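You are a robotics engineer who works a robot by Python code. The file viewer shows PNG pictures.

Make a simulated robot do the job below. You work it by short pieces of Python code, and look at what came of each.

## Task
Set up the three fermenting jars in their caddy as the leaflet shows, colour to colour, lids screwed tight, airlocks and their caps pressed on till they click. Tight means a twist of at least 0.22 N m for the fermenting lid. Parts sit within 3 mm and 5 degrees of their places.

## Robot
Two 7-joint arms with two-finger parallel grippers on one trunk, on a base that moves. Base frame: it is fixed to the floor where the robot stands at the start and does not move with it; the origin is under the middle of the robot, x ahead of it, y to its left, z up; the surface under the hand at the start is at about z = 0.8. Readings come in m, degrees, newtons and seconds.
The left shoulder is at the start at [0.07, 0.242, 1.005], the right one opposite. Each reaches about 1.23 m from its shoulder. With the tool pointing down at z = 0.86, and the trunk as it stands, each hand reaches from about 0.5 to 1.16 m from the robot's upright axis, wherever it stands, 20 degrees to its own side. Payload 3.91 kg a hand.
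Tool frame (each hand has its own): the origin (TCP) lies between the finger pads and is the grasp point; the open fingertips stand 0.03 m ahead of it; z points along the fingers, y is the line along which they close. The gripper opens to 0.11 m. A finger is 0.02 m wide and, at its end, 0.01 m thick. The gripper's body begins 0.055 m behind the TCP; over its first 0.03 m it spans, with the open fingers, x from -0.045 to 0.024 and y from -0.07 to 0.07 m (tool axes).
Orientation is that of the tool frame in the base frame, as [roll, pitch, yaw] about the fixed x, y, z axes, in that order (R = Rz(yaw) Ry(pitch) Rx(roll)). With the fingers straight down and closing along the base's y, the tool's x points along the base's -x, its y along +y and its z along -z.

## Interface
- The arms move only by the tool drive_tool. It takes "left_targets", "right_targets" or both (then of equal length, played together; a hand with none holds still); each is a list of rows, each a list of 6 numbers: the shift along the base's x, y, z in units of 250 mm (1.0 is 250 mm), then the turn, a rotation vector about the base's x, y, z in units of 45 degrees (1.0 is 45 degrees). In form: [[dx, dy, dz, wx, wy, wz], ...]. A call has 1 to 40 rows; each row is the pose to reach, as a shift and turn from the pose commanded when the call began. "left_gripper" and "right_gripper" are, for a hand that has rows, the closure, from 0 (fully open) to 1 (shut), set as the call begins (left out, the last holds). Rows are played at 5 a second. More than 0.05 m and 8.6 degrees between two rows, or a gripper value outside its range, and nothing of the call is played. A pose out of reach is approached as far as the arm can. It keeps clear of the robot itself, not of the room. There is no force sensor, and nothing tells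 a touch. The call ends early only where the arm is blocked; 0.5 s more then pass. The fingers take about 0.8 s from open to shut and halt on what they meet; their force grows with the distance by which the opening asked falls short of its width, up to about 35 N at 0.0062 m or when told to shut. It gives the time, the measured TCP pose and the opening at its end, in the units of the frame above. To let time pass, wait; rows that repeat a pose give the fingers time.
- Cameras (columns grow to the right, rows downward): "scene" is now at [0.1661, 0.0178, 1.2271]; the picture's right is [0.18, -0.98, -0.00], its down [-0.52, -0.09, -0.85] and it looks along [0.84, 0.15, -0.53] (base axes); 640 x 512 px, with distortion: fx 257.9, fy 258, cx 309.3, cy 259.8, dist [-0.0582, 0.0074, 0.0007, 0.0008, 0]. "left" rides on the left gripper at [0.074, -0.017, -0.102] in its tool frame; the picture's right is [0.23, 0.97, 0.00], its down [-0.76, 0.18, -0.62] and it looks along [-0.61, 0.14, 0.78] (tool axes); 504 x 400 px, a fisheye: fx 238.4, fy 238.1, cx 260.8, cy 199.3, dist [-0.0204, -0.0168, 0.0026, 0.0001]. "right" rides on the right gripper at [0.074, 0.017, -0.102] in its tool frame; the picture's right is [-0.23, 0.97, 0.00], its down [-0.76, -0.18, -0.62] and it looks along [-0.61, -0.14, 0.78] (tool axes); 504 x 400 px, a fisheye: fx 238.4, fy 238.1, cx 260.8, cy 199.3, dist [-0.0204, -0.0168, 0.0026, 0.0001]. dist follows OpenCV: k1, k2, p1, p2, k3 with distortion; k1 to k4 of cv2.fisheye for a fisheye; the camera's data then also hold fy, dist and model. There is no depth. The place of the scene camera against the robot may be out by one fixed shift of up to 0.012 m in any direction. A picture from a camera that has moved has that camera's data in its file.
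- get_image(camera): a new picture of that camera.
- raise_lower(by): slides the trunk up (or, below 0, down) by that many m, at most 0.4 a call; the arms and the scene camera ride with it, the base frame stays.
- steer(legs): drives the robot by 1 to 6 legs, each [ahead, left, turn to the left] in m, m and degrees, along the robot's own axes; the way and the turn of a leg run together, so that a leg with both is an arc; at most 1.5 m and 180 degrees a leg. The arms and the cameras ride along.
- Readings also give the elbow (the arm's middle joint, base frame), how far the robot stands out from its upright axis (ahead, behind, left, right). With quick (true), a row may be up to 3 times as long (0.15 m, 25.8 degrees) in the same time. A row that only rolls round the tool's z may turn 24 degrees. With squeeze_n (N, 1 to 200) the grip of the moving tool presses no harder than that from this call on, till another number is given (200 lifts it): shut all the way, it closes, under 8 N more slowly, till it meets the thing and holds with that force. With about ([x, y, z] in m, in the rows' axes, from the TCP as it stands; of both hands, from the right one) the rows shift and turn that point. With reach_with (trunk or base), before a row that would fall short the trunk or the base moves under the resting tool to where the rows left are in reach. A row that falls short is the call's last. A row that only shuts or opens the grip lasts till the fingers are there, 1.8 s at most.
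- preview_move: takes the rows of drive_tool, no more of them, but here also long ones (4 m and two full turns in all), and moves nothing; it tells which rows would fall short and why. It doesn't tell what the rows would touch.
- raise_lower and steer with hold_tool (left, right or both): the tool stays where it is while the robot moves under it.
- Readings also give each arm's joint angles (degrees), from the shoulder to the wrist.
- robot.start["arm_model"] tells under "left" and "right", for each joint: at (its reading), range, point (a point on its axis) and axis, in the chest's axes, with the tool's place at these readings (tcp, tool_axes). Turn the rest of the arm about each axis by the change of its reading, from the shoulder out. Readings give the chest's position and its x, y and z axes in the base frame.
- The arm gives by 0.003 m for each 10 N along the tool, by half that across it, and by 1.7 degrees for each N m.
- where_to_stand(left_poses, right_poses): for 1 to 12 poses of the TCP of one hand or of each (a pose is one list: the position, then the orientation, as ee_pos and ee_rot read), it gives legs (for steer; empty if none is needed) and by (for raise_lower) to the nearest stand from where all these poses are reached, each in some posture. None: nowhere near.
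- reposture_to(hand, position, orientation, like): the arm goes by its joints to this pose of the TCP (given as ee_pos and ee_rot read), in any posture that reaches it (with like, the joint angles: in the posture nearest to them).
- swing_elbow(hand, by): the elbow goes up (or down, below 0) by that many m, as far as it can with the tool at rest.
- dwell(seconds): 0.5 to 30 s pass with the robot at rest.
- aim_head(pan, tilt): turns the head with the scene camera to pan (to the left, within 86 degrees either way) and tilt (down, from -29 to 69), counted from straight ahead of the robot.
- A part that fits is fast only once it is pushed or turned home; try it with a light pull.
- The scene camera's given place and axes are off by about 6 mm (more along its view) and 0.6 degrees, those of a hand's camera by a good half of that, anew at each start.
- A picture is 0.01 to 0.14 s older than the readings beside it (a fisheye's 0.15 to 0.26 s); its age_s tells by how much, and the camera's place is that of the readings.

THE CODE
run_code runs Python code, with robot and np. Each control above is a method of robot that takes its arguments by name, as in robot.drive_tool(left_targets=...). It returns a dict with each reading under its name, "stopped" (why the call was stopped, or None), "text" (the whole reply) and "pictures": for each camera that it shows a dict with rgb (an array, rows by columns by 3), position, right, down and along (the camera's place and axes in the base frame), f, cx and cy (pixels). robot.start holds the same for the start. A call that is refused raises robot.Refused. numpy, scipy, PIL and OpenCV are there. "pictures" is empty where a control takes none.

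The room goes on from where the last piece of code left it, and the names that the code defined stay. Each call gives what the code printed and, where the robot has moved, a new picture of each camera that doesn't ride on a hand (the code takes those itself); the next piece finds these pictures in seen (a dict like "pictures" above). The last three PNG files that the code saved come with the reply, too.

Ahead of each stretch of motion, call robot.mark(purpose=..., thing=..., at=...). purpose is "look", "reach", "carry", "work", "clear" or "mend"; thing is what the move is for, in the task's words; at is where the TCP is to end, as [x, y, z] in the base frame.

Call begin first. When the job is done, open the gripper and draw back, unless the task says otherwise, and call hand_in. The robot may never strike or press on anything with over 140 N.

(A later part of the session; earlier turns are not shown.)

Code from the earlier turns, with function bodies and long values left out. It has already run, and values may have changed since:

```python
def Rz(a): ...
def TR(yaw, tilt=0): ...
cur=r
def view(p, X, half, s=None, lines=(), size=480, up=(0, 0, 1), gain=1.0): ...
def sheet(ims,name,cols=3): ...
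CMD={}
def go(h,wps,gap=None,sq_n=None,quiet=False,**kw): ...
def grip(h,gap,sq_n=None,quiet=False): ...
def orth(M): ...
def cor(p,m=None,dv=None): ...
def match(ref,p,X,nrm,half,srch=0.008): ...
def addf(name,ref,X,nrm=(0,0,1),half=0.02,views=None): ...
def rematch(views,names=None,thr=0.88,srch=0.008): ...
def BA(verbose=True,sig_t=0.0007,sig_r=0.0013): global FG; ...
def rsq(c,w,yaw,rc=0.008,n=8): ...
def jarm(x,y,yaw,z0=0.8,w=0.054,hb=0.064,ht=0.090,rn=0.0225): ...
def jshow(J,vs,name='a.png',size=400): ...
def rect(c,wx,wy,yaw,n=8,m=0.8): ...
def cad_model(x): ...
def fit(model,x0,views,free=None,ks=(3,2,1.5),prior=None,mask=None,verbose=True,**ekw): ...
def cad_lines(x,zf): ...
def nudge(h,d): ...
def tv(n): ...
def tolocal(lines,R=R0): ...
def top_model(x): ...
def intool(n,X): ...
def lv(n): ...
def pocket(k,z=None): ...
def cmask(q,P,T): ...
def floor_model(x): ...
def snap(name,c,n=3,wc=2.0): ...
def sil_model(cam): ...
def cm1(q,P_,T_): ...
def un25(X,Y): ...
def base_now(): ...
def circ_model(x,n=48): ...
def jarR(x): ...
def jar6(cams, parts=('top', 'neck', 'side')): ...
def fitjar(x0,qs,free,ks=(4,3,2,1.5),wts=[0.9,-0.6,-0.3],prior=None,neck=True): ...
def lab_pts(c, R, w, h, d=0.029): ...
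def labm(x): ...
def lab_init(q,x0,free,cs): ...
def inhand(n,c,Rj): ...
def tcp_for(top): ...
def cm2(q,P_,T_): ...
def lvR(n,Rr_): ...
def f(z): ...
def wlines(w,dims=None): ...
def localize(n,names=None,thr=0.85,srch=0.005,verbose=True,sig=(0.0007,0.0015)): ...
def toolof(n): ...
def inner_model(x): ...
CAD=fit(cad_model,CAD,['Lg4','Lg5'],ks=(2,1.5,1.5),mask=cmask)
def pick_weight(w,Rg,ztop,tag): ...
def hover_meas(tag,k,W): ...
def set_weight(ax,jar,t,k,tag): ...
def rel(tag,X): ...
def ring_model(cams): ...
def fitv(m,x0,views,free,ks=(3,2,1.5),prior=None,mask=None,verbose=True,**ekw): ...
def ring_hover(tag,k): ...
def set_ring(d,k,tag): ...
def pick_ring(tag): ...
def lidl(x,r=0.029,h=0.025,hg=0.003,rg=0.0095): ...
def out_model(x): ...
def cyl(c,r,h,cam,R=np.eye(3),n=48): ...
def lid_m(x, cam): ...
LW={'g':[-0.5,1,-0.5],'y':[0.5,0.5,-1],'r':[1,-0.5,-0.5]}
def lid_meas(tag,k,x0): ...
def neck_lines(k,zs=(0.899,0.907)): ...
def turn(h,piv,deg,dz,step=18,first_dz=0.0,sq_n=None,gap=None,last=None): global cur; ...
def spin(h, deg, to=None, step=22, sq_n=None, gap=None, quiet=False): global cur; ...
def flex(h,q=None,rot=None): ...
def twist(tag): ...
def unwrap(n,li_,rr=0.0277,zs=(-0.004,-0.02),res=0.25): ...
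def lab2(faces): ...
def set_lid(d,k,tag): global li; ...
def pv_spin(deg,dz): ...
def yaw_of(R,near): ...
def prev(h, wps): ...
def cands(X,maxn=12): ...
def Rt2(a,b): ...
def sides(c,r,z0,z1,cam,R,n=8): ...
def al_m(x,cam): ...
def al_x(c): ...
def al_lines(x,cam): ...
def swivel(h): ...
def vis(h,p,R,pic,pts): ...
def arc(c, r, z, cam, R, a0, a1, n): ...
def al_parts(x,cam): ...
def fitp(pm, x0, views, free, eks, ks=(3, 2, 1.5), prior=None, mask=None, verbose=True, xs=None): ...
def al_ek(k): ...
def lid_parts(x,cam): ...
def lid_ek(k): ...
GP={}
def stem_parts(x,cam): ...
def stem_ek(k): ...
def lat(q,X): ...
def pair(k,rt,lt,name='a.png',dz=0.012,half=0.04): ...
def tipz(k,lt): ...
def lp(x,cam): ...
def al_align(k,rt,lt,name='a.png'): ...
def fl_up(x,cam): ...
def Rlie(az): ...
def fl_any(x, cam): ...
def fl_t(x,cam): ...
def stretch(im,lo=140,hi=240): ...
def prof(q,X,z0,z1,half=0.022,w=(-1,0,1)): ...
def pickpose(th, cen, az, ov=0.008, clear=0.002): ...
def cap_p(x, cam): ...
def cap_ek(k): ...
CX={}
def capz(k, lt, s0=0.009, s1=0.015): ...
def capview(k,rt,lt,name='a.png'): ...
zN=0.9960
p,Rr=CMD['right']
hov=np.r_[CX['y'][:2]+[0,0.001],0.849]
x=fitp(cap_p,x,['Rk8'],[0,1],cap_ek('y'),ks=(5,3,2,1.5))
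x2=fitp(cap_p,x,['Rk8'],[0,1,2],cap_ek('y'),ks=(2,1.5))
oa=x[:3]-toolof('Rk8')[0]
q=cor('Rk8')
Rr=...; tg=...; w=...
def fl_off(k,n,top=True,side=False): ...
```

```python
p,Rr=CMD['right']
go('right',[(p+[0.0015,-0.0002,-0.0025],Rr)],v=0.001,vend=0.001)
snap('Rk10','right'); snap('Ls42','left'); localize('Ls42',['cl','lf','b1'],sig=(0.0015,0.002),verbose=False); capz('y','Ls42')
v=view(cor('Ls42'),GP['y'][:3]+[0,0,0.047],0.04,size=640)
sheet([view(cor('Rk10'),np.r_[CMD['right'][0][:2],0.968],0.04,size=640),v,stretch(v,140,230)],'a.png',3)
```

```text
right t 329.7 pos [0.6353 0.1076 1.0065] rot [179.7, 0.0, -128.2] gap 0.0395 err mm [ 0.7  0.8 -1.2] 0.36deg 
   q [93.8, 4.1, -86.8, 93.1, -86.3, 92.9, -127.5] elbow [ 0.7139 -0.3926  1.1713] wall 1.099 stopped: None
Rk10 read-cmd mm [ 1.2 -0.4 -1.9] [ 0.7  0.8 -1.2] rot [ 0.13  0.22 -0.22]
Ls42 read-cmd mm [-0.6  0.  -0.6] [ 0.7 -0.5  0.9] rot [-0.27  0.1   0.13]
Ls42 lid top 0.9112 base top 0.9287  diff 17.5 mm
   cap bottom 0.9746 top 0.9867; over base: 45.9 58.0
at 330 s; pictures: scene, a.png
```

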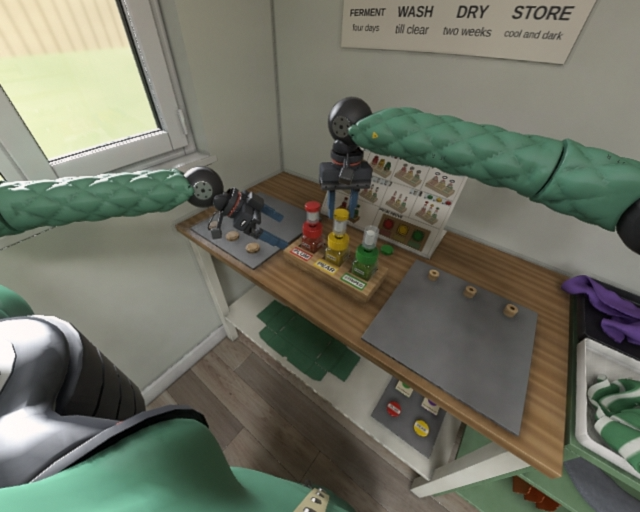

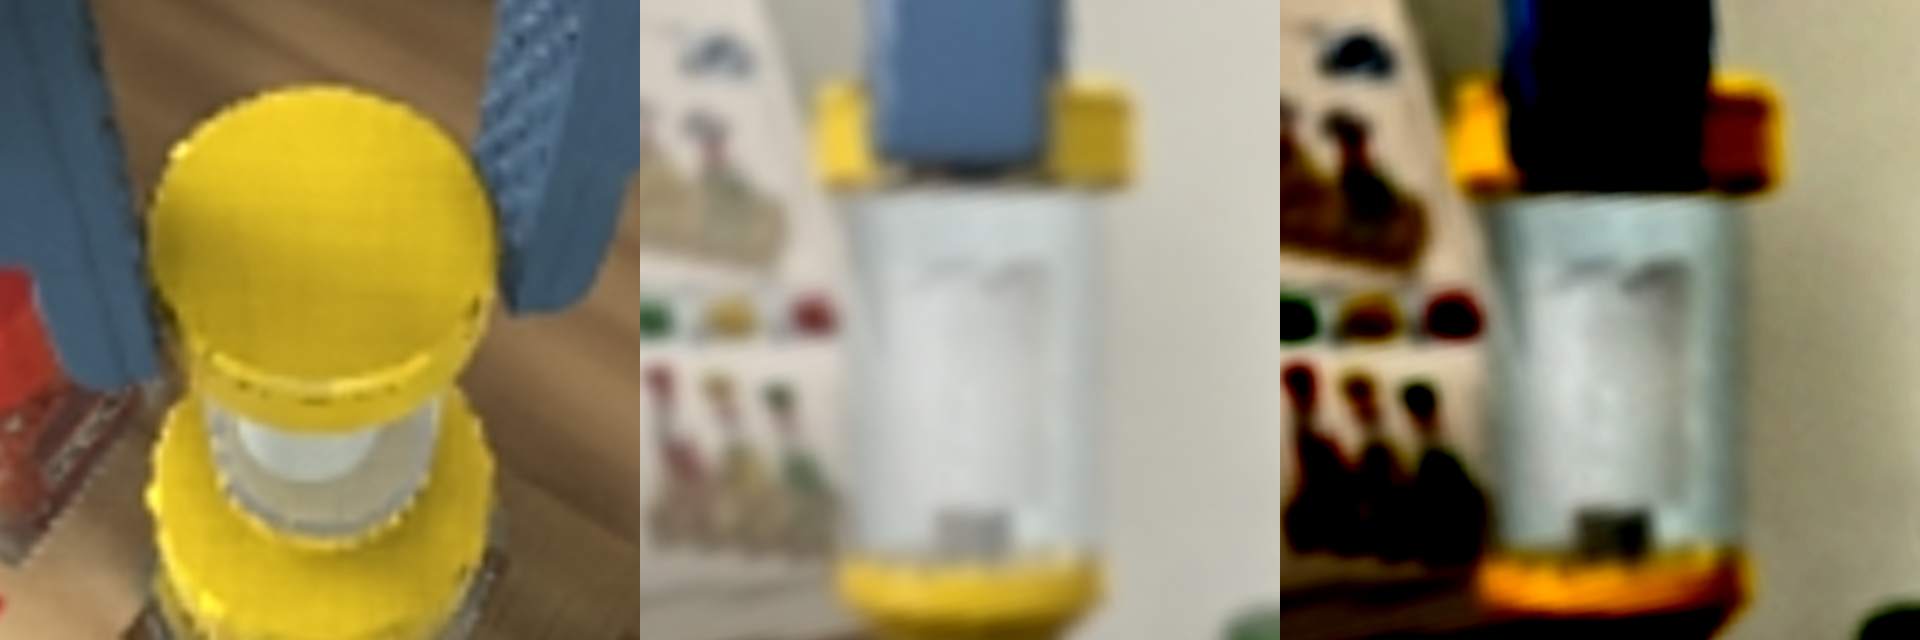

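```python
p,Rr=CMD['right']; zN=p[2]-0.0098
robot.mark(purpose='work',thing='yellow airlock cap',at=[float(p[0]),float(p[1]),float(zN)])
go('right',[(p+[0,0.0001,-0.0055],Rr)],v=0.002,vend=0.0015)
snap('Ls43','left'); localize('Ls43',['cl','lf','b1'],sig=(0.0015,0.002),verbose=False); b,t,zl=capz('y','Ls43')
if t<0.0555:
    p,Rr=CMD['right']; go('right',[(np.r_[p[:2],zN-0.006],Rr)],v=0.002,vend=0.002)
snap('Rk11','right'); snap('Ls44','left'); localize('Ls44',['cl','lf','b1'],sig=(0.0015,0.002),verbose=False); capz('y','Ls44'); capview('y','Rk11','Ls44')
```

```text
right t 330.6 pos [0.6337 0.1079 1.0019] rot [179.7, -0.1, -128.2] gap 0.0395 err mm [-0.9  1.  -0.3] 0.37deg 
   q [93.5, 4.2, -87.0, 93.2, -86.6, 92.6, -127.4] elbow [ 0.716  -0.3934  1.1658] wall 1.100 stopped: None
Ls43 read-cmd mm [-0.4  0.2 -0.8] [ 0.8 -0.4  0.7] rot [-0.27  0.11  0.13]
Ls43 lid top 0.9112 base top 0.9287  diff 17.6 mm
   cap bottom 0.9706 top 0.9817; over base: 41.9 53.0
right t 332.1 pos [0.6348 0.1069 0.9972] rot [179.7, 0.1, -128.2] gap 0.0394 err mm [0.2 0.  5.3] 0.37deg 
   q [93.2, 4.2, -87.3, 93.2, -87.0, 92.2, -127.5] elbow [ 0.7169 -0.3946  1.1663] wall 1.101 stopped: None
Rk11 read-cmd mm [ 1.  -1.1  6.5] [0.2 0.  5.3] rot [ 0.26  0.12 -0.27]
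Ls44 read-cmd mm [-0.9  0.  -0.6] [ 0.4 -0.6  1. ] rot [-0.24  0.07  0.17]
Ls44 lid top 0.9112 base top 0.9287  diff 17.6 mm
   cap bottom 0.9654 top 0.9771; over base: 36.7 48.4
at 332 s; pictures: scene, a.png
```

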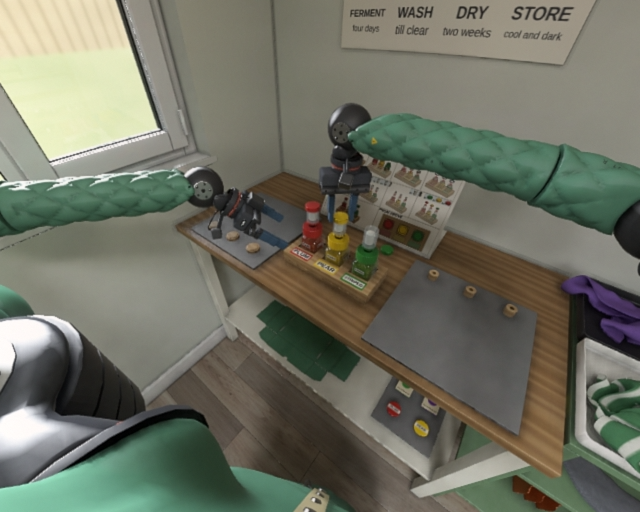

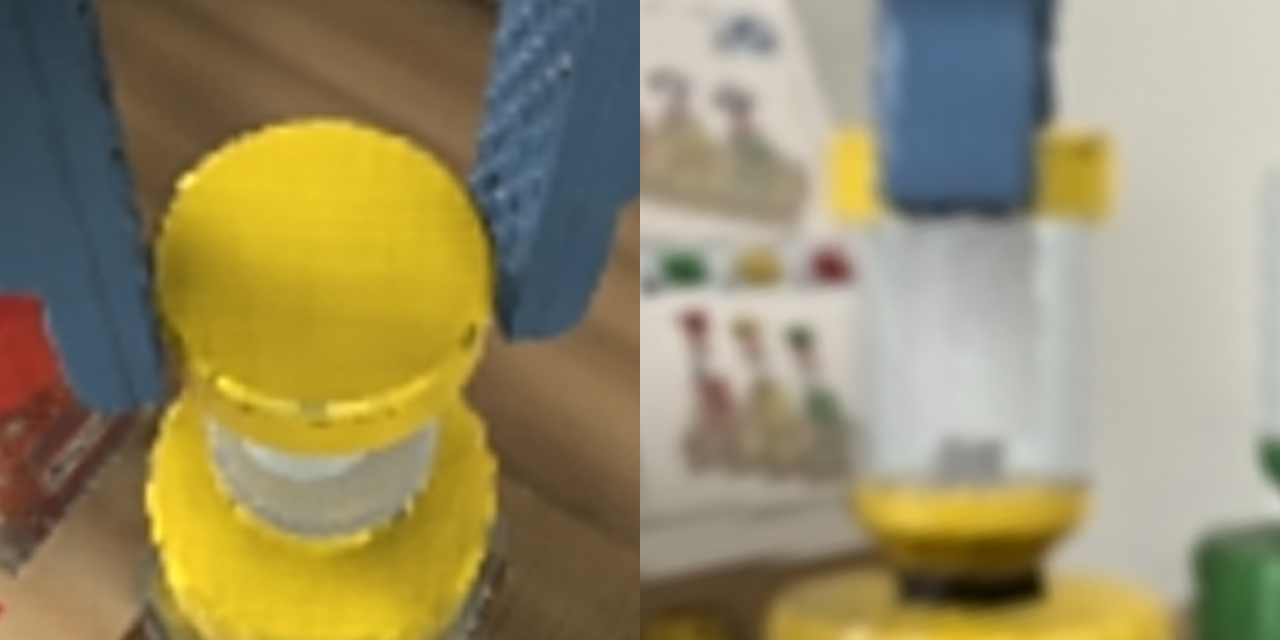

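```python
def lid_lat(k,n,right=True):
    q=cor(n); g0=GP[k].copy(); c=dict(wts=LW[k],pol=1,sm=0.5,minc=2)
    def lp2(x,cam):
        cc=np.array(x[:3]); I=np.eye(3)
        if right: return (arc(cc,x[3],-0.001,cam,I,60,110,8),arc(cc,x[3],-0.001,cam,I,250,300,8),arc(cc,x[3],-x[4],cam,I,-60,60,14))
        return (sides(cc,x[3],-0.02,-0.004,cam,I,8),)
    g=fitp(lp2,g0,[q],[0,1,3],[c,c,c] if right else [dict(c,pol=0)],ks=(6,4,3,2),prior={3:(0.028,0.0005),0:(g0[0],0.01),1:(g0[1],0.01)},verbose=False)
    pk=np.r_[CAD[:2],0]+Rz(CAD[2])@[0,{'r':1,'y':0,'g':-1}[k]*CAD[4],0]; nn=lat(q,g)
    return nn[:2],(g[:2]-pk[:2])@nn[:2],g[:2]-pk[:2]
for k,rs,ls in (('y',['Rk9','Rk10','Rk11'],['Ls42','Ls44']),('r',['Rk3','Rk5','Rk6'],['Ls40','Ls44']),('g',['Rc4','Rc6'],[])):
    A=[];B=[]
    for n in rs:
        localize(n,['cl','b1','lf'],sig=(0.0015,0.002)); a,b,xy=lid_lat(k,n); A.append(a); B.append(b); print('   ',k,n,np.round(a,2),round(b*1000,1),np.round(xy*1000,1))
    for n in ls:
        a,b,xy=lid_lat(k,n,False); A.append(a); B.append(b); print('   ',k,n,np.round(a,2),round(b*1000,1))
    if ls: print(k,'off pocket centre',np.round(np.linalg.lstsq(np.array(A),np.array(B),rcond=None)[0]*1000,1))
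```

```text
Rk9 ['lf40', 'lf41', 'lf42', 'lf43', 'b1', 'clr0', 'clr1', 'clr2', 'clr3', 'cly0', 'cly1', 'cly2', 'cly3', 'clg0', 'clg1', 'clg2', 'clg3'] dv [-1.   0.2  1. ] [ 0.09  0.03 -0.1 ] rms px 0.09
    y Rk9 [-0.63  0.77] -1.0 [ 1.  -0.5]
Rk10 ['lf30', 'lf40', 'lf41', 'lf42', 'lf43', 'b1', 'clr0', 'clr1', 'clr2', 'clr3', 'cly0', 'cly1', 'cly2', 'cly3', 'clg0', 'clg1', 'clg2', 'clg3'] dv [-0.9  0.  -0.2] [ 0.07  0.02 -0.11] rms px 0.09
    y Rk10 [-0.65  0.76] -1.0 [ 0.8 -0.5]
Rk11 ['lf30', 'lf40', 'lf41', 'lf42', 'b1', 'clr0', 'clr1', 'clr2', 'clr3', 'cly0', 'cly1', 'cly2', 'cly3', 'clg0', 'clg1', 'clg2', 'clg3'] dv [-0.5  0.5  2.2] [-0.01 -0.04 -0.05] rms px 0.10
    y Rk11 [-0.65  0.76] -1.0 [ 0.9 -0.5]
    y Ls42 [0.55 0.83] 0.0
    y Ls44 [0.55 0.83] 0.2
y off pocket centre [ 0.9 -0.5]
Rk3 ['lf20', 'lf31', 'lf32', 'lf40', 'lf41', 'b1', 'clr0', 'clr1', 'clr2', 'clr3', 'cly0', 'cly1', 'cly2', 'cly3'] dv [-0.7  1.  -0.5] [-0.01  0.02 -0.09] rms px 0.10
    r Rk3 [-0.68  0.74] -0.4 [ 0.1 -0.5]
Rk5 ['lf20', 'lf31', 'lf32', 'lf40', 'lf41', 'clr0', 'clr1', 'clr2', 'clr3', 'cly0', 'cly1', 'cly2', 'cly3'] dv [-0.1  0.   0.2] [ 0.07 -0.03 -0.1 ] rms px 0.09
    r Rk5 [-0.68  0.73] -0.1 [-0.6 -0.7]
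Rk6 ['lf20', 'lf30', 'lf31', 'lf32', 'lf40', 'lf41', 'clr0', 'clr1', 'clr2', 'clr3', 'cly0', 'cly1', 'cly2', 'cly3'] dv [-0.1  0.8  2.9] [ 0.06 -0.03 -0.15] rms px 0.10
    r Rk6 [-0.68  0.74] -0.3 [-0.4 -0.8]
    r Ls40 [0.3  0.95] -0.8
    r Ls44 [0.3  0.95] -0.8
r off pocket centre [-0.4 -0.7]
Rc4 ['lf40', 'b1', 'clr0', 'clr1', 'clr2', 'clr3', 'cly0', 'cly1', 'cly2', 'cly3', 'clg0', 'clg1', 'clg2', 'clg3'] dv [0.3 0.5 1.1] [ 0.02 -0.08 -0.05] rms px 0.09
    g Rc4 [-0.51  0.86] 0.1 [1.3 0.9]
Rc6 ['lf40', 'b1', 'clr0', 'clr1', 'clr2', 'clr3', 'cly0', 'cly1', 'cly2', 'cly3', 'clg0', 'clg1', 'clg2', 'clg3'] dv [ 0.3 -0.3  3. ] [ 0.14 -0.04 -0.05] rms px 0.10
    g Rc6 [-0.51  0.86] -0.2 [1.6 0.8]
at 332 s; pictures: none, as the robot has not moved
```

```python
p,Rr=CMD['right']; zN=0.9975
go('right',[(np.r_[p[:2],zN+0.0055],Rr)],v=0.004,vend=0.002)
snap('Ls45','left'); localize('Ls45',['cl','lf','b1'],sig=(0.0015,0.002),verbose=False)
GP['y'][2]+=0.002; capz('y','Ls45'); GP['y'][2]-=0.002
sheet([view(cor(n),GP['y'][:3]+[0,0,0.01],0.08,size=720) for n in ('Ls44','Ls45')],'a.png',2)
```

```text
right t 333.0 pos [0.6343 0.1053 1.0025] rot [179.7, 0.0, -128.2] gap 0.0396 err mm [-0.3 -1.6 -0.5] 0.36deg 
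   q [93.5, 4.2, -87.0, 93.3, -86.6, 92.6, -127.4] elbow [ 0.7161 -0.3971  1.1708] wall 1.103 stopped: None
Ls45 read-cmd mm [-0.7 -0.1 -0.3] [ 0.6 -0.6  1.2] rot [-0.24  0.07  0.17]
Ls45 lid top 0.9140 base top 0.9316  diff 17.6 mm
   cap bottom 0.9683 top 0.9794; over base: 36.7 47.8
at 333 s; pictures: scene, a.png
```

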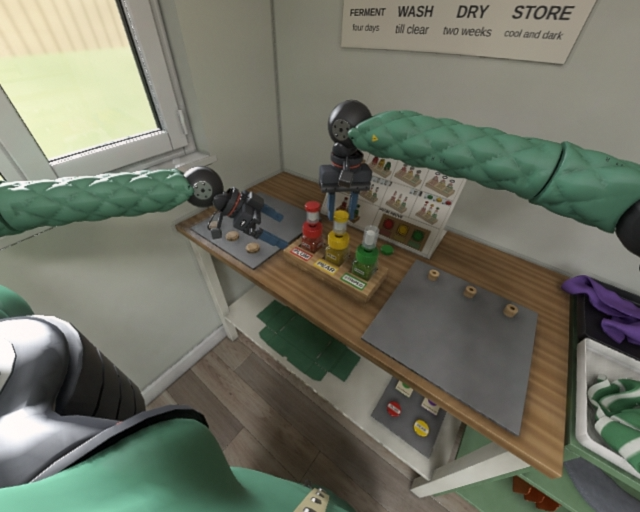

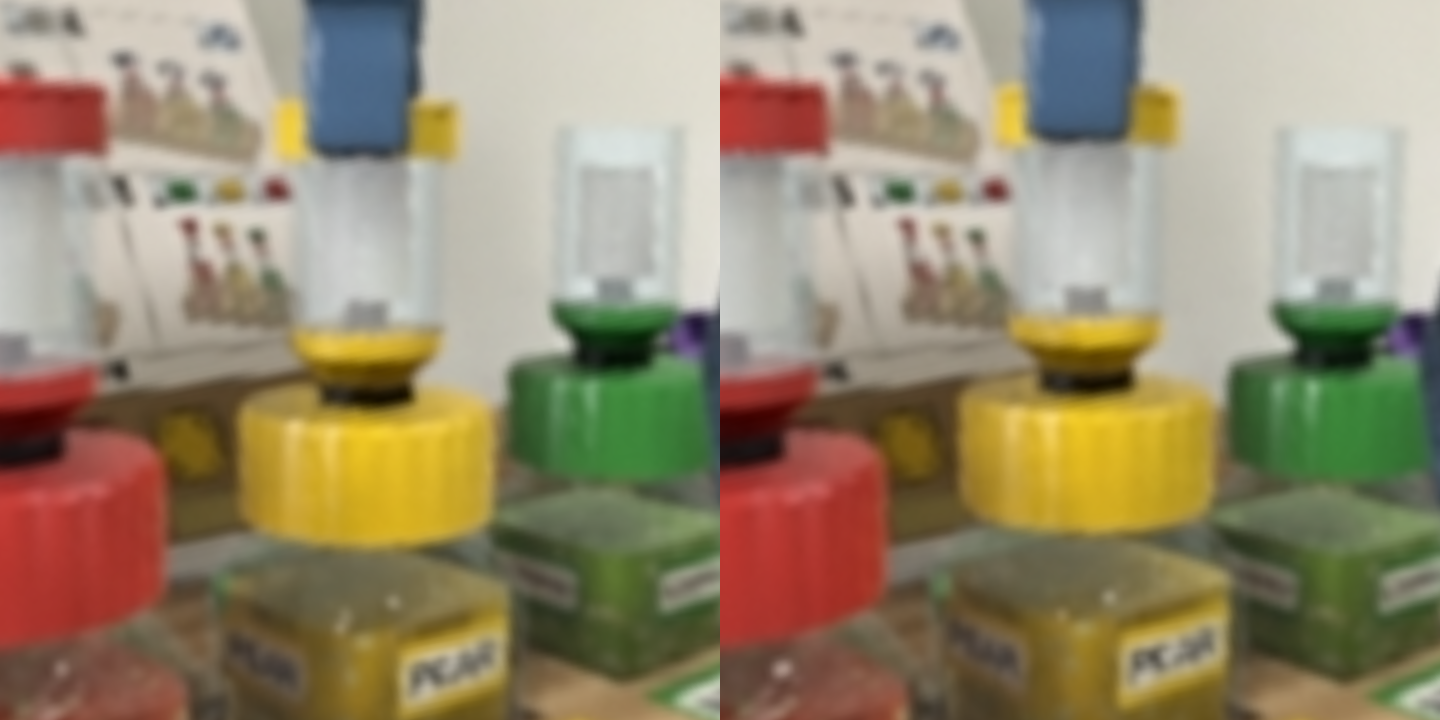

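```python
p,Rr=CMD['right']
go('right',[(np.r_[p[:2],zN-0.0008],Rr)],v=0.003,vend=0.0015,quiet=True)
robot.mark(purpose='clear',thing='yellow airlock cap',at=[float(v) for v in CMD['right'][0]])
grip('right',0.056,quiet=True); print(cur['right_finger_gap'])
p,Rr=CMD['right']; hov=np.r_[CX['g'][:2],0.849]
w=[(p+[0,0,0.038],Rr),(np.r_[hov[:2]+[-0.003,0],1.02],TR(18)),(np.r_[hov[:2],0.92],TR(14)),(hov,TR(14))]
if cur['right_finger_gap']>0.05 and prev('right',w):
    robot.mark(purpose='reach',thing='green airlock cap',at=[float(hov[0]),float(hov[1]),0.831])
    go('right',w,v=0.04,blend=[0.015,0.06,0.03],vend=0.003,dend=0.003)
    snap('Rk12','right'); snap('Ls46','left'); localize('Ls46',['cl','lf','b1'],sig=(0.0015,0.002),verbose=False); capz('y','Ls46')
    x0=CX['g'].copy(); x0[2:6]=[0.8106,0.0202,0.0196,0.0124]
    x=fitp(cap_p,x0,['Rk12'],[0,1],cap_ek('g'),ks=(8,5,3,2,1.5)); x2=fitp(cap_p,x,['Rk12'],[0,1,2],cap_ek('g'),ks=(2,1.5)); print(x[:3]-toolof('Rk12')[0],x2[:3]-toolof('Rk12')[0])
    q=cor('Rk12'); sheet([view(q,x[:3],0.08,size=720,lines=[p[0] for p in cap_p(x,q['position'])]),view(cor('Ls46'),GP['y'][:3]+[0,0,0.02],0.07,size=720)],'a.png',2)
```

```text
0.0555
every row is in reach
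right t 337.7 pos [0.8035 0.0382 0.849 ] rot [180.0, 0.2, -165.8] gap 0.0555 err mm [-1.4 -1.7  0. ] 0.28deg 
   q [85.3, 11.5, -93.1, 82.4, -94.4, 84.9, -107.8] elbow [ 0.7299 -0.4612  1.0894] wall 1.169 stopped: None
Rk12 read-cmd mm [-0.3 -1.8 -1.4] [-1.4 -1.7  0. ] rot [ 0.06 -0.04  0.18]
Ls46 read-cmd mm [-0.6  0.  -0.6] [ 0.6 -0.6  0.9] rot [-0.26  0.09  0.13]
Ls46 lid top 0.9111 base top 0.9288  diff 17.7 mm
   cap bottom 0.9656 top 0.9770; over base: 36.8 48.2
[0.805  0.0402 0.8106 0.0202 0.0196 0.0124 0.     0.    ] n [[26, 13]] med px 0.29
[0.8059 0.0403 0.809  0.0202 0.0196 0.0124 0.     0.    ] n [[26, 13]] med px 0.10
[ 0.0005  0.0012 -0.038 ] [ 0.0014  0.0012 -0.0396]
at 338 s; pictures: scene, a.png
```

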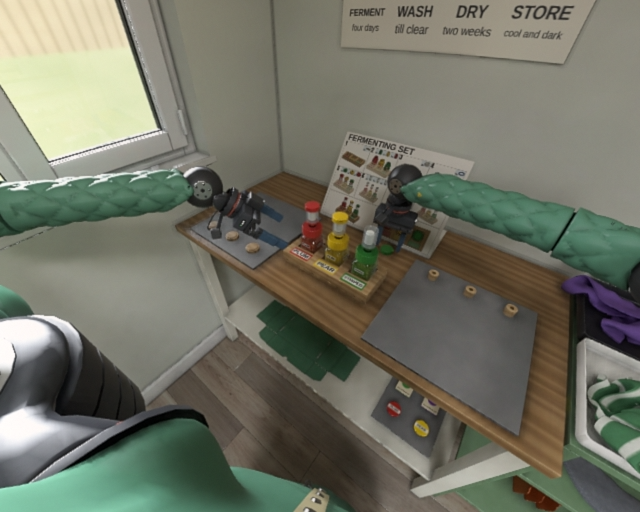

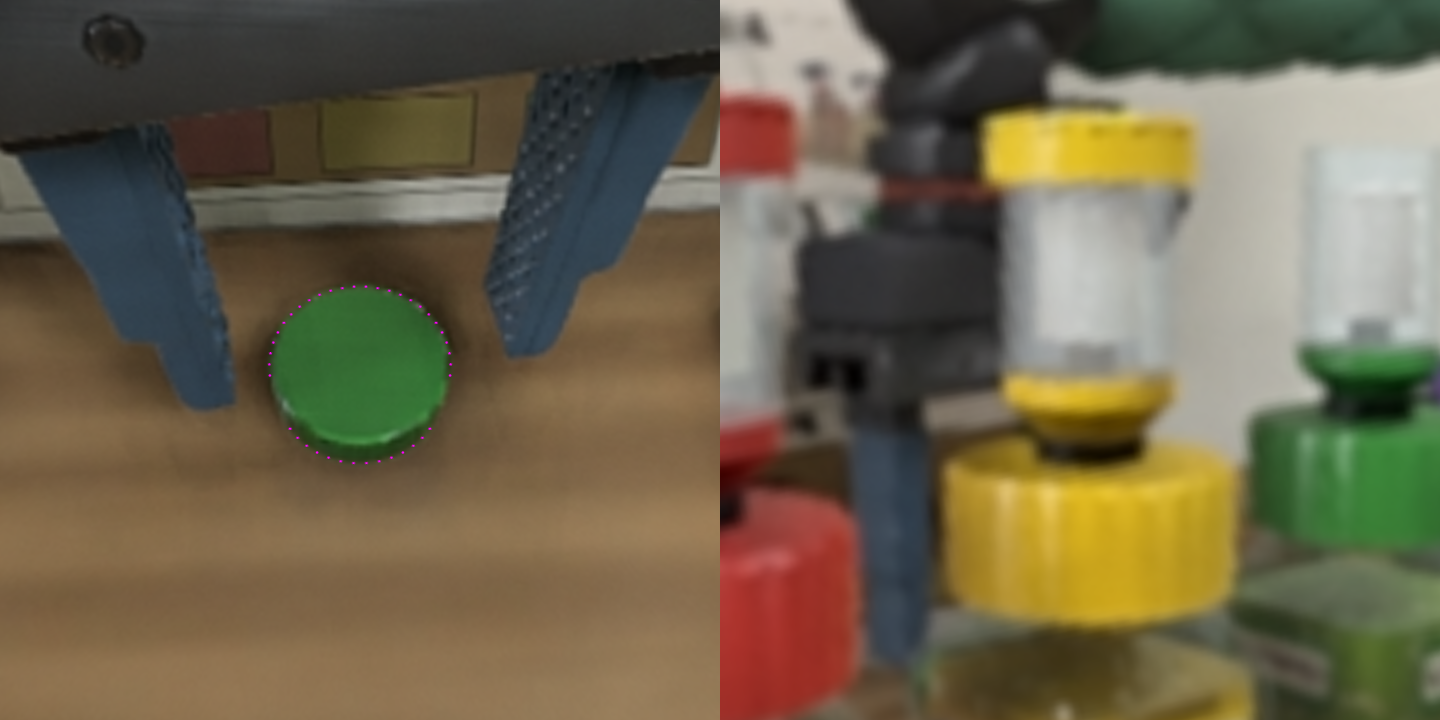

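```python
tg=rel('Rk12',[0.8053,0.0402,0.8306]); print(tg)
go('right',[(tg,TR(14))],gap=0.049,v=0.012,vend=0.003)
grip('right',0.0,sq_n=25); snap('Rk13','right')
x=fitp(cap_p,x,['Rk13'],[0,1],cap_ek('g'),ks=(5,3,2,1.5)); x2=fitp(cap_p,x,['Rk13'],[0,1,2],cap_ek('g'),ks=(2,1.5)); oa=x[:3]-toolof('Rk13')[0]; print(oa,x2[:3]-toolof('Rk13')[0])
q=cor('Rk13'); sheet([view(q,x[:3],0.035,size=600,lines=l) for l in ([],[p[0] for p in cap_p(x,q['position'])])],'b.png',2)
if 0.038<cur['right_finger_gap']<0.0405 and np.hypot(*oa[:2])<0.002:
    p0,Rr=CMD['right']; o2=Rz(45-14)@oa; tg=np.array([0.6458,0.0205,1.0095])-np.r_[o2[:2],0]
    w=[(np.r_[p0[:2],0.93],Rr),(np.r_[p0[:2]+[-0.02,-0.002],1.03],TR(24)),(np.r_[tg[:2],1.032],TR(45)),(tg,TR(45))]
    if prev('right',w):
        robot.mark(purpose='carry',thing='green airlock cap',at=[float(v) for v in tg])
        go('right',w,v=0.04,blend=[0.04,0.05,0.02],vend=0.0012,dend=0.002)
        snap('Rk14','right'); snap('Ls47','left'); localize('Ls47',['cl','lf','b1'],sig=(0.0015,0.002),verbose=False); capz('g','Ls47',0.012,0.016)
        v=view(cor('Ls47'),GP['g'][:3]+[0,0,0.047],0.04,size=640)
        sheet([view(cor('Rk14'),[tg[0],tg[1],0.968],0.04,size=640),v,stretch(v,140,230)],'a.png',3)
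```

```text
[0.8057 0.0411 0.831 ]
right t 338.5 pos [0.8051 0.0423 0.8302] rot [180.0, 0.1, -165.8] gap 0.0483 err mm [-0.6  1.2 -0.8] 0.22deg 
   q [84.4, 11.1, -93.7, 81.5, -95.2, 84.1, -108.1] elbow [ 0.7264 -0.4587  1.0806] wall 1.166 stopped: None
right t 339.8 pos [0.8057 0.0405 0.8306] rot [-179.8, -0.2, -165.8] gap 0.0391 err mm [-0.  -0.6 -0.4] 0.35deg 
   q [84.4, 10.9, -93.7, 81.3, -95.0, 84.3, -108.2] elbow [ 0.7262 -0.4575  1.0782] wall 1.165 stopped: None
Rk13 read-cmd mm [-1.2 -0.4 -0.7] [-0.  -0.6 -0.4] rot [-0.2   0.14  0.16]
[0.8053 0.0404 0.8106 0.0202 0.0196 0.0124 0.     0.    ] n [[26, 13]] med px 0.30
[0.8051 0.0403 0.8111 0.0202 0.0196 0.0124 0.     0.    ] n [[26, 13]] med px 0.20
[-0.0001 -0.0005 -0.0201] [-0.0004 -0.0005 -0.0196]
every row is in reach
right t 342.9 pos [0.6445 0.0214 1.0105] rot [179.8, 0.0, -134.9] gap 0.0391 err mm [-1.1  0.4  1. ] 0.22deg 
   q [94.0, 13.1, -86.7, 102.7, -85.6, 92.9, -120.1] elbow [ 0.7323 -0.4796  1.1747] wall 1.187 stopped: None
Rk14 read-cmd mm [-2.6  0.7 -0.6] [-1.1  0.4  1. ] rot [0.13 0.21 0.06]
Ls47 read-cmd mm [-0.7  0.2 -0.6] [ 0.5 -0.5  1. ] rot [-0.24  0.07  0.18]
Ls47 lid top 0.9105 base top 0.9280  diff 17.5 mm
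   cap bottom 0.9791 top 0.9894; over base: 51.1 61.4
at 343 s; pictures: scene, b.png, a.png
```

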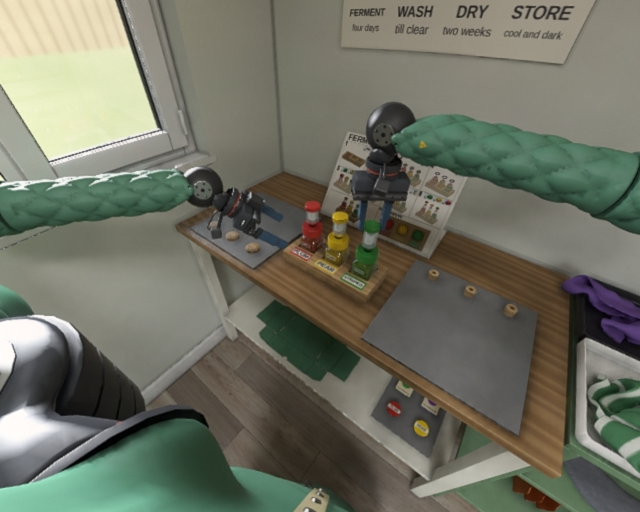

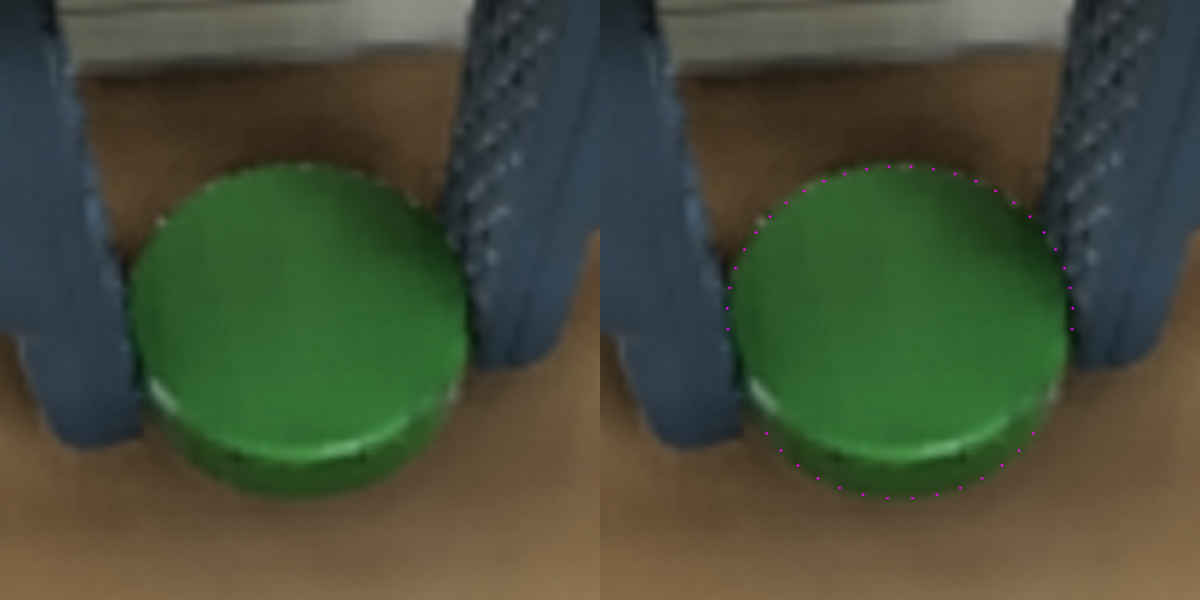

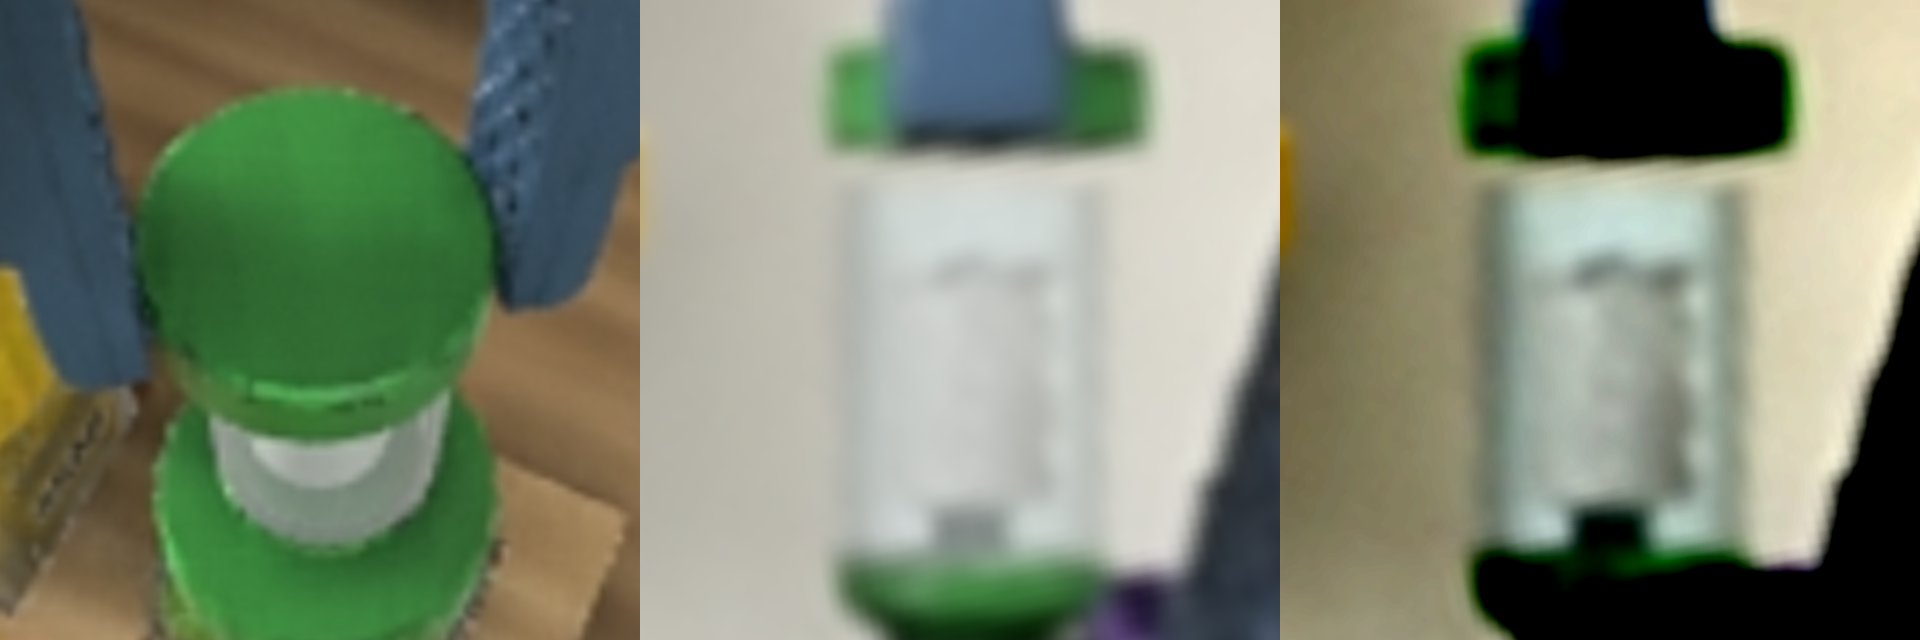

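```python
p,Rr=CMD['right']
go('right',[(p+[0.0022,0,-0.0025],Rr)],v=0.001,vend=0.001)
snap('Rk15','right'); snap('Ls48','left'); localize('Ls48',['cl','lf','b1'],sig=(0.0015,0.002),verbose=False); capz('g','Ls48',0.012,0.016)
v=view(cor('Ls48'),GP['g'][:3]+[0,0,0.047],0.04,size=640)
sheet([view(cor('Rk15'),np.r_[CMD['right'][0][:2],0.968],0.04,size=640),v,stretch(v,140,230)],'a.png',3)
```

```text
right t 344.1 pos [0.6477 0.0215 1.0058] rot [179.9, 0.0, -135.0] gap 0.0391 err mm [-0.1  0.5 -1.2] 0.10deg 
   q [93.8, 13.3, -86.8, 102.5, -85.8, 92.8, -120.4] elbow [ 0.7305 -0.4806  1.1722] wall 1.188 stopped: None
Rk15 read-cmd mm [ 1.1 -1.3 -1.5] [-0.1  0.5 -1.2] rot [ 0.08  0.16 -0.04]
Ls48 read-cmd mm [-0.6  0.  -0.6] [ 0.7 -0.5  0.9] rot [-0.27  0.1   0.14]
Ls48 lid top 0.9105 base top 0.9281  diff 17.6 mm
   cap bottom 0.9756 top 0.9864; over base: 47.5 58.3
at 344 s; pictures: scene, a.png
```

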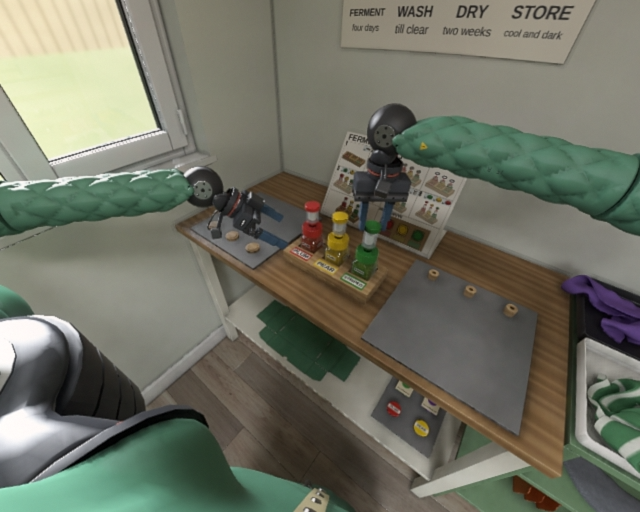

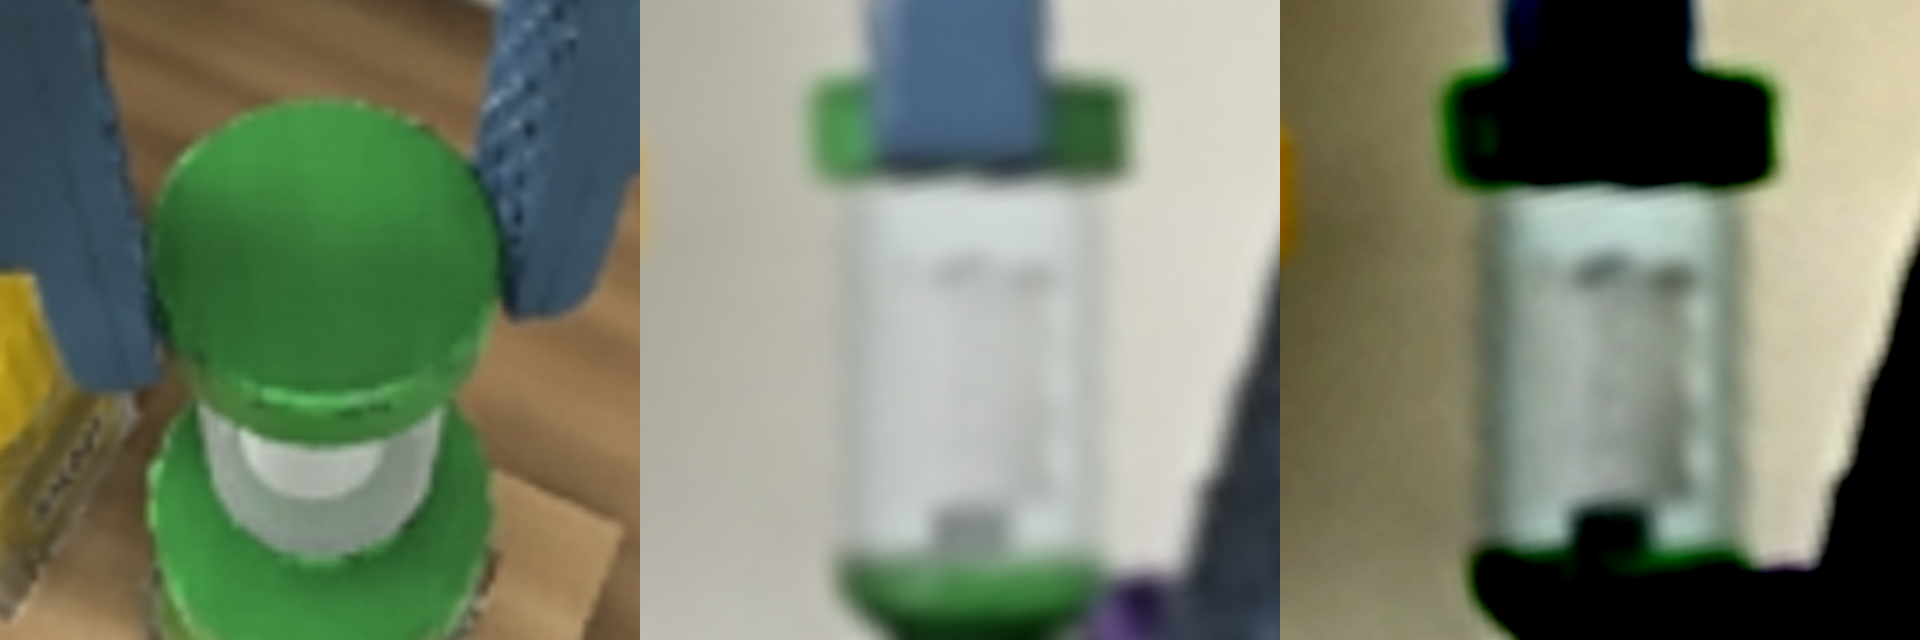

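```python
p,Rr=CMD['right']; zN=p[2]-0.0103
robot.mark(purpose='work',thing='green airlock cap',at=[float(p[0]),float(p[1]),float(zN)])
go('right',[(p+[-0.0003,0.0003,-0.0005],Rr),(p+[-0.0003,0.0003,-0.006],Rr)],v=0.0015,vend=0.0015,blend=0.0003)
snap('Ls49','left'); localize('Ls49',['cl','lf','b1'],sig=(0.0015,0.002),verbose=False); b,t,zl=capz('g','Ls49',0.012,0.016)
if t<0.0550:
    p,Rr=CMD['right']; go('right',[(np.r_[p[:2],zN-0.006],Rr)],v=0.002,vend=0.002)
snap('Rk16','right'); snap('Ls50','left'); localize('Ls50',['cl','lf','b1'],sig=(0.0015,0.002),verbose=False); capz('g','Ls50',0.012,0.016); capview('g','Rk16','Ls50')
```

```text
right t 345.4 pos [0.648  0.0206 1.001 ] rot [179.8, -0.1, -135.0] gap 0.0391 err mm [ 0.5 -0.7 -0. ] 0.22deg 
   q [93.5, 13.2, -87.1, 102.5, -86.1, 92.5, -120.4] elbow [ 0.7318 -0.4793  1.1688] wall 1.187 stopped: None
Ls49 read-cmd mm [-0.6  0.  -0.6] [ 0.7 -0.6  0.9] rot [-0.27  0.1   0.13]
Ls49 lid top 0.9105 base top 0.9280  diff 17.5 mm
   cap bottom 0.9707 top 0.9801; over base: 42.7 52.1
right t 346.7 pos [0.6467 0.022  0.998 ] rot [179.9, 0.0, -135.0] gap 0.0391 err mm [-0.8  0.7  7.3] 0.10deg 
   q [93.2, 13.2, -87.3, 102.5, -86.5, 92.4, -120.4] elbow [ 0.732  -0.4769  1.1644] wall 1.185 stopped: None
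Rk16 read-cmd mm [ 0.6 -0.4  6.3] [-0.8  0.7  7.3] rot [0.07 0.1  0.01]
Ls50 read-cmd mm [-0.9 -0.2 -0.4] [ 0.3 -0.8  1.1] rot [-0.29  0.04  0.08]
Ls50 lid top 0.9105 base top 0.9280  diff 17.5 mm
   cap bottom 0.9661 top 0.9768; over base: 38.1 48.8
at 347 s; pictures: scene, a.png
```

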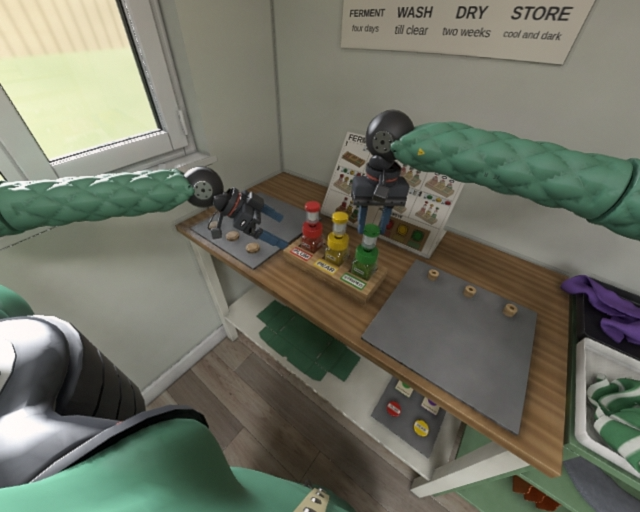

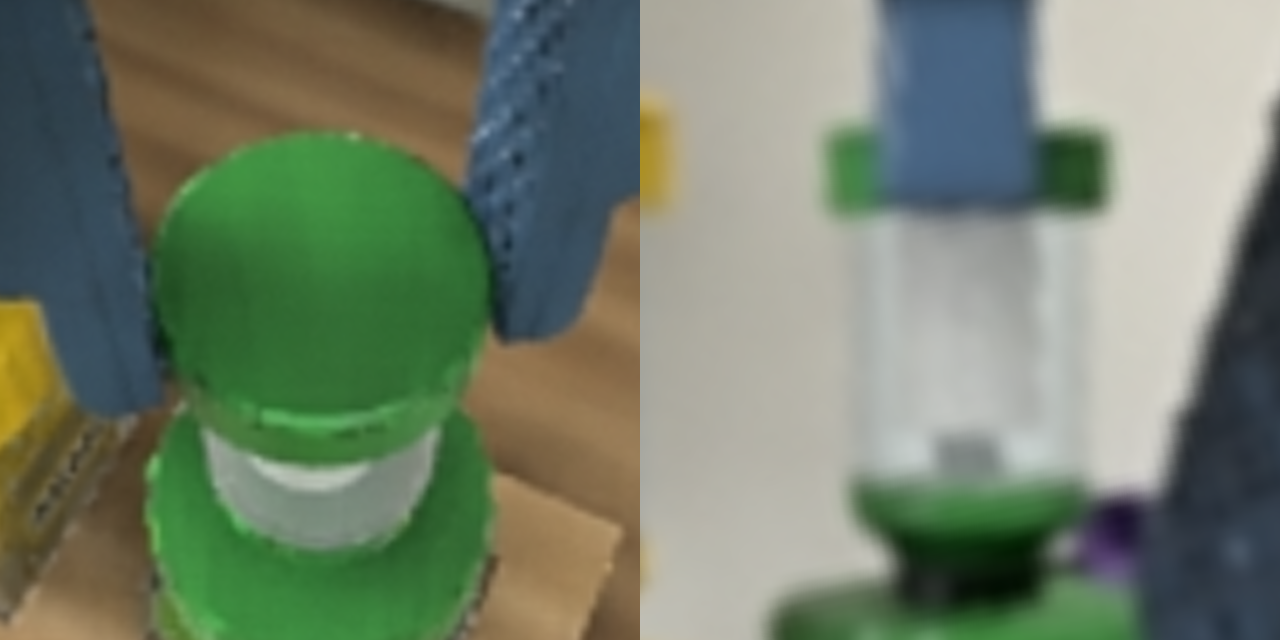

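```python
p,Rr=CMD['right']; zN=0.9975
go('right',[(np.r_[p[:2],zN+0.0055],Rr)],v=0.004,vend=0.002)
snap('Ls51','left'); localize('Ls51',['cl','lf','b1'],sig=(0.0015,0.002),verbose=False)
GP['g'][2]+=0.002; capz('g','Ls51',0.012,0.016); GP['g'][2]-=0.002
sheet([view(cor(n),GP['g'][:3]+[0,0,0.01],0.08,size=720) for n in ('Ls50','Ls51')],'a.png',2)
```

```text
right t 348.0 pos [0.6476 0.0205 1.0027] rot [179.8, 0.0, -135.0] gap 0.0391 err mm [ 0.1 -0.8 -0.3] 0.20deg 
   q [93.5, 13.3, -86.9, 102.6, -86.1, 92.6, -120.4] elbow [ 0.7305 -0.4761  1.1719] wall 1.184 stopped: None
Ls51 read-cmd mm [-0.7  0.1 -0.3] [ 0.6 -0.6  1.2] rot [-0.24  0.07  0.18]
Ls51 lid top 0.9156 base top 0.9333  diff 17.7 mm
   cap bottom 0.9713 top 0.9808; over base: 38.0 47.5
at 348 s; pictures: scene, a.png
```

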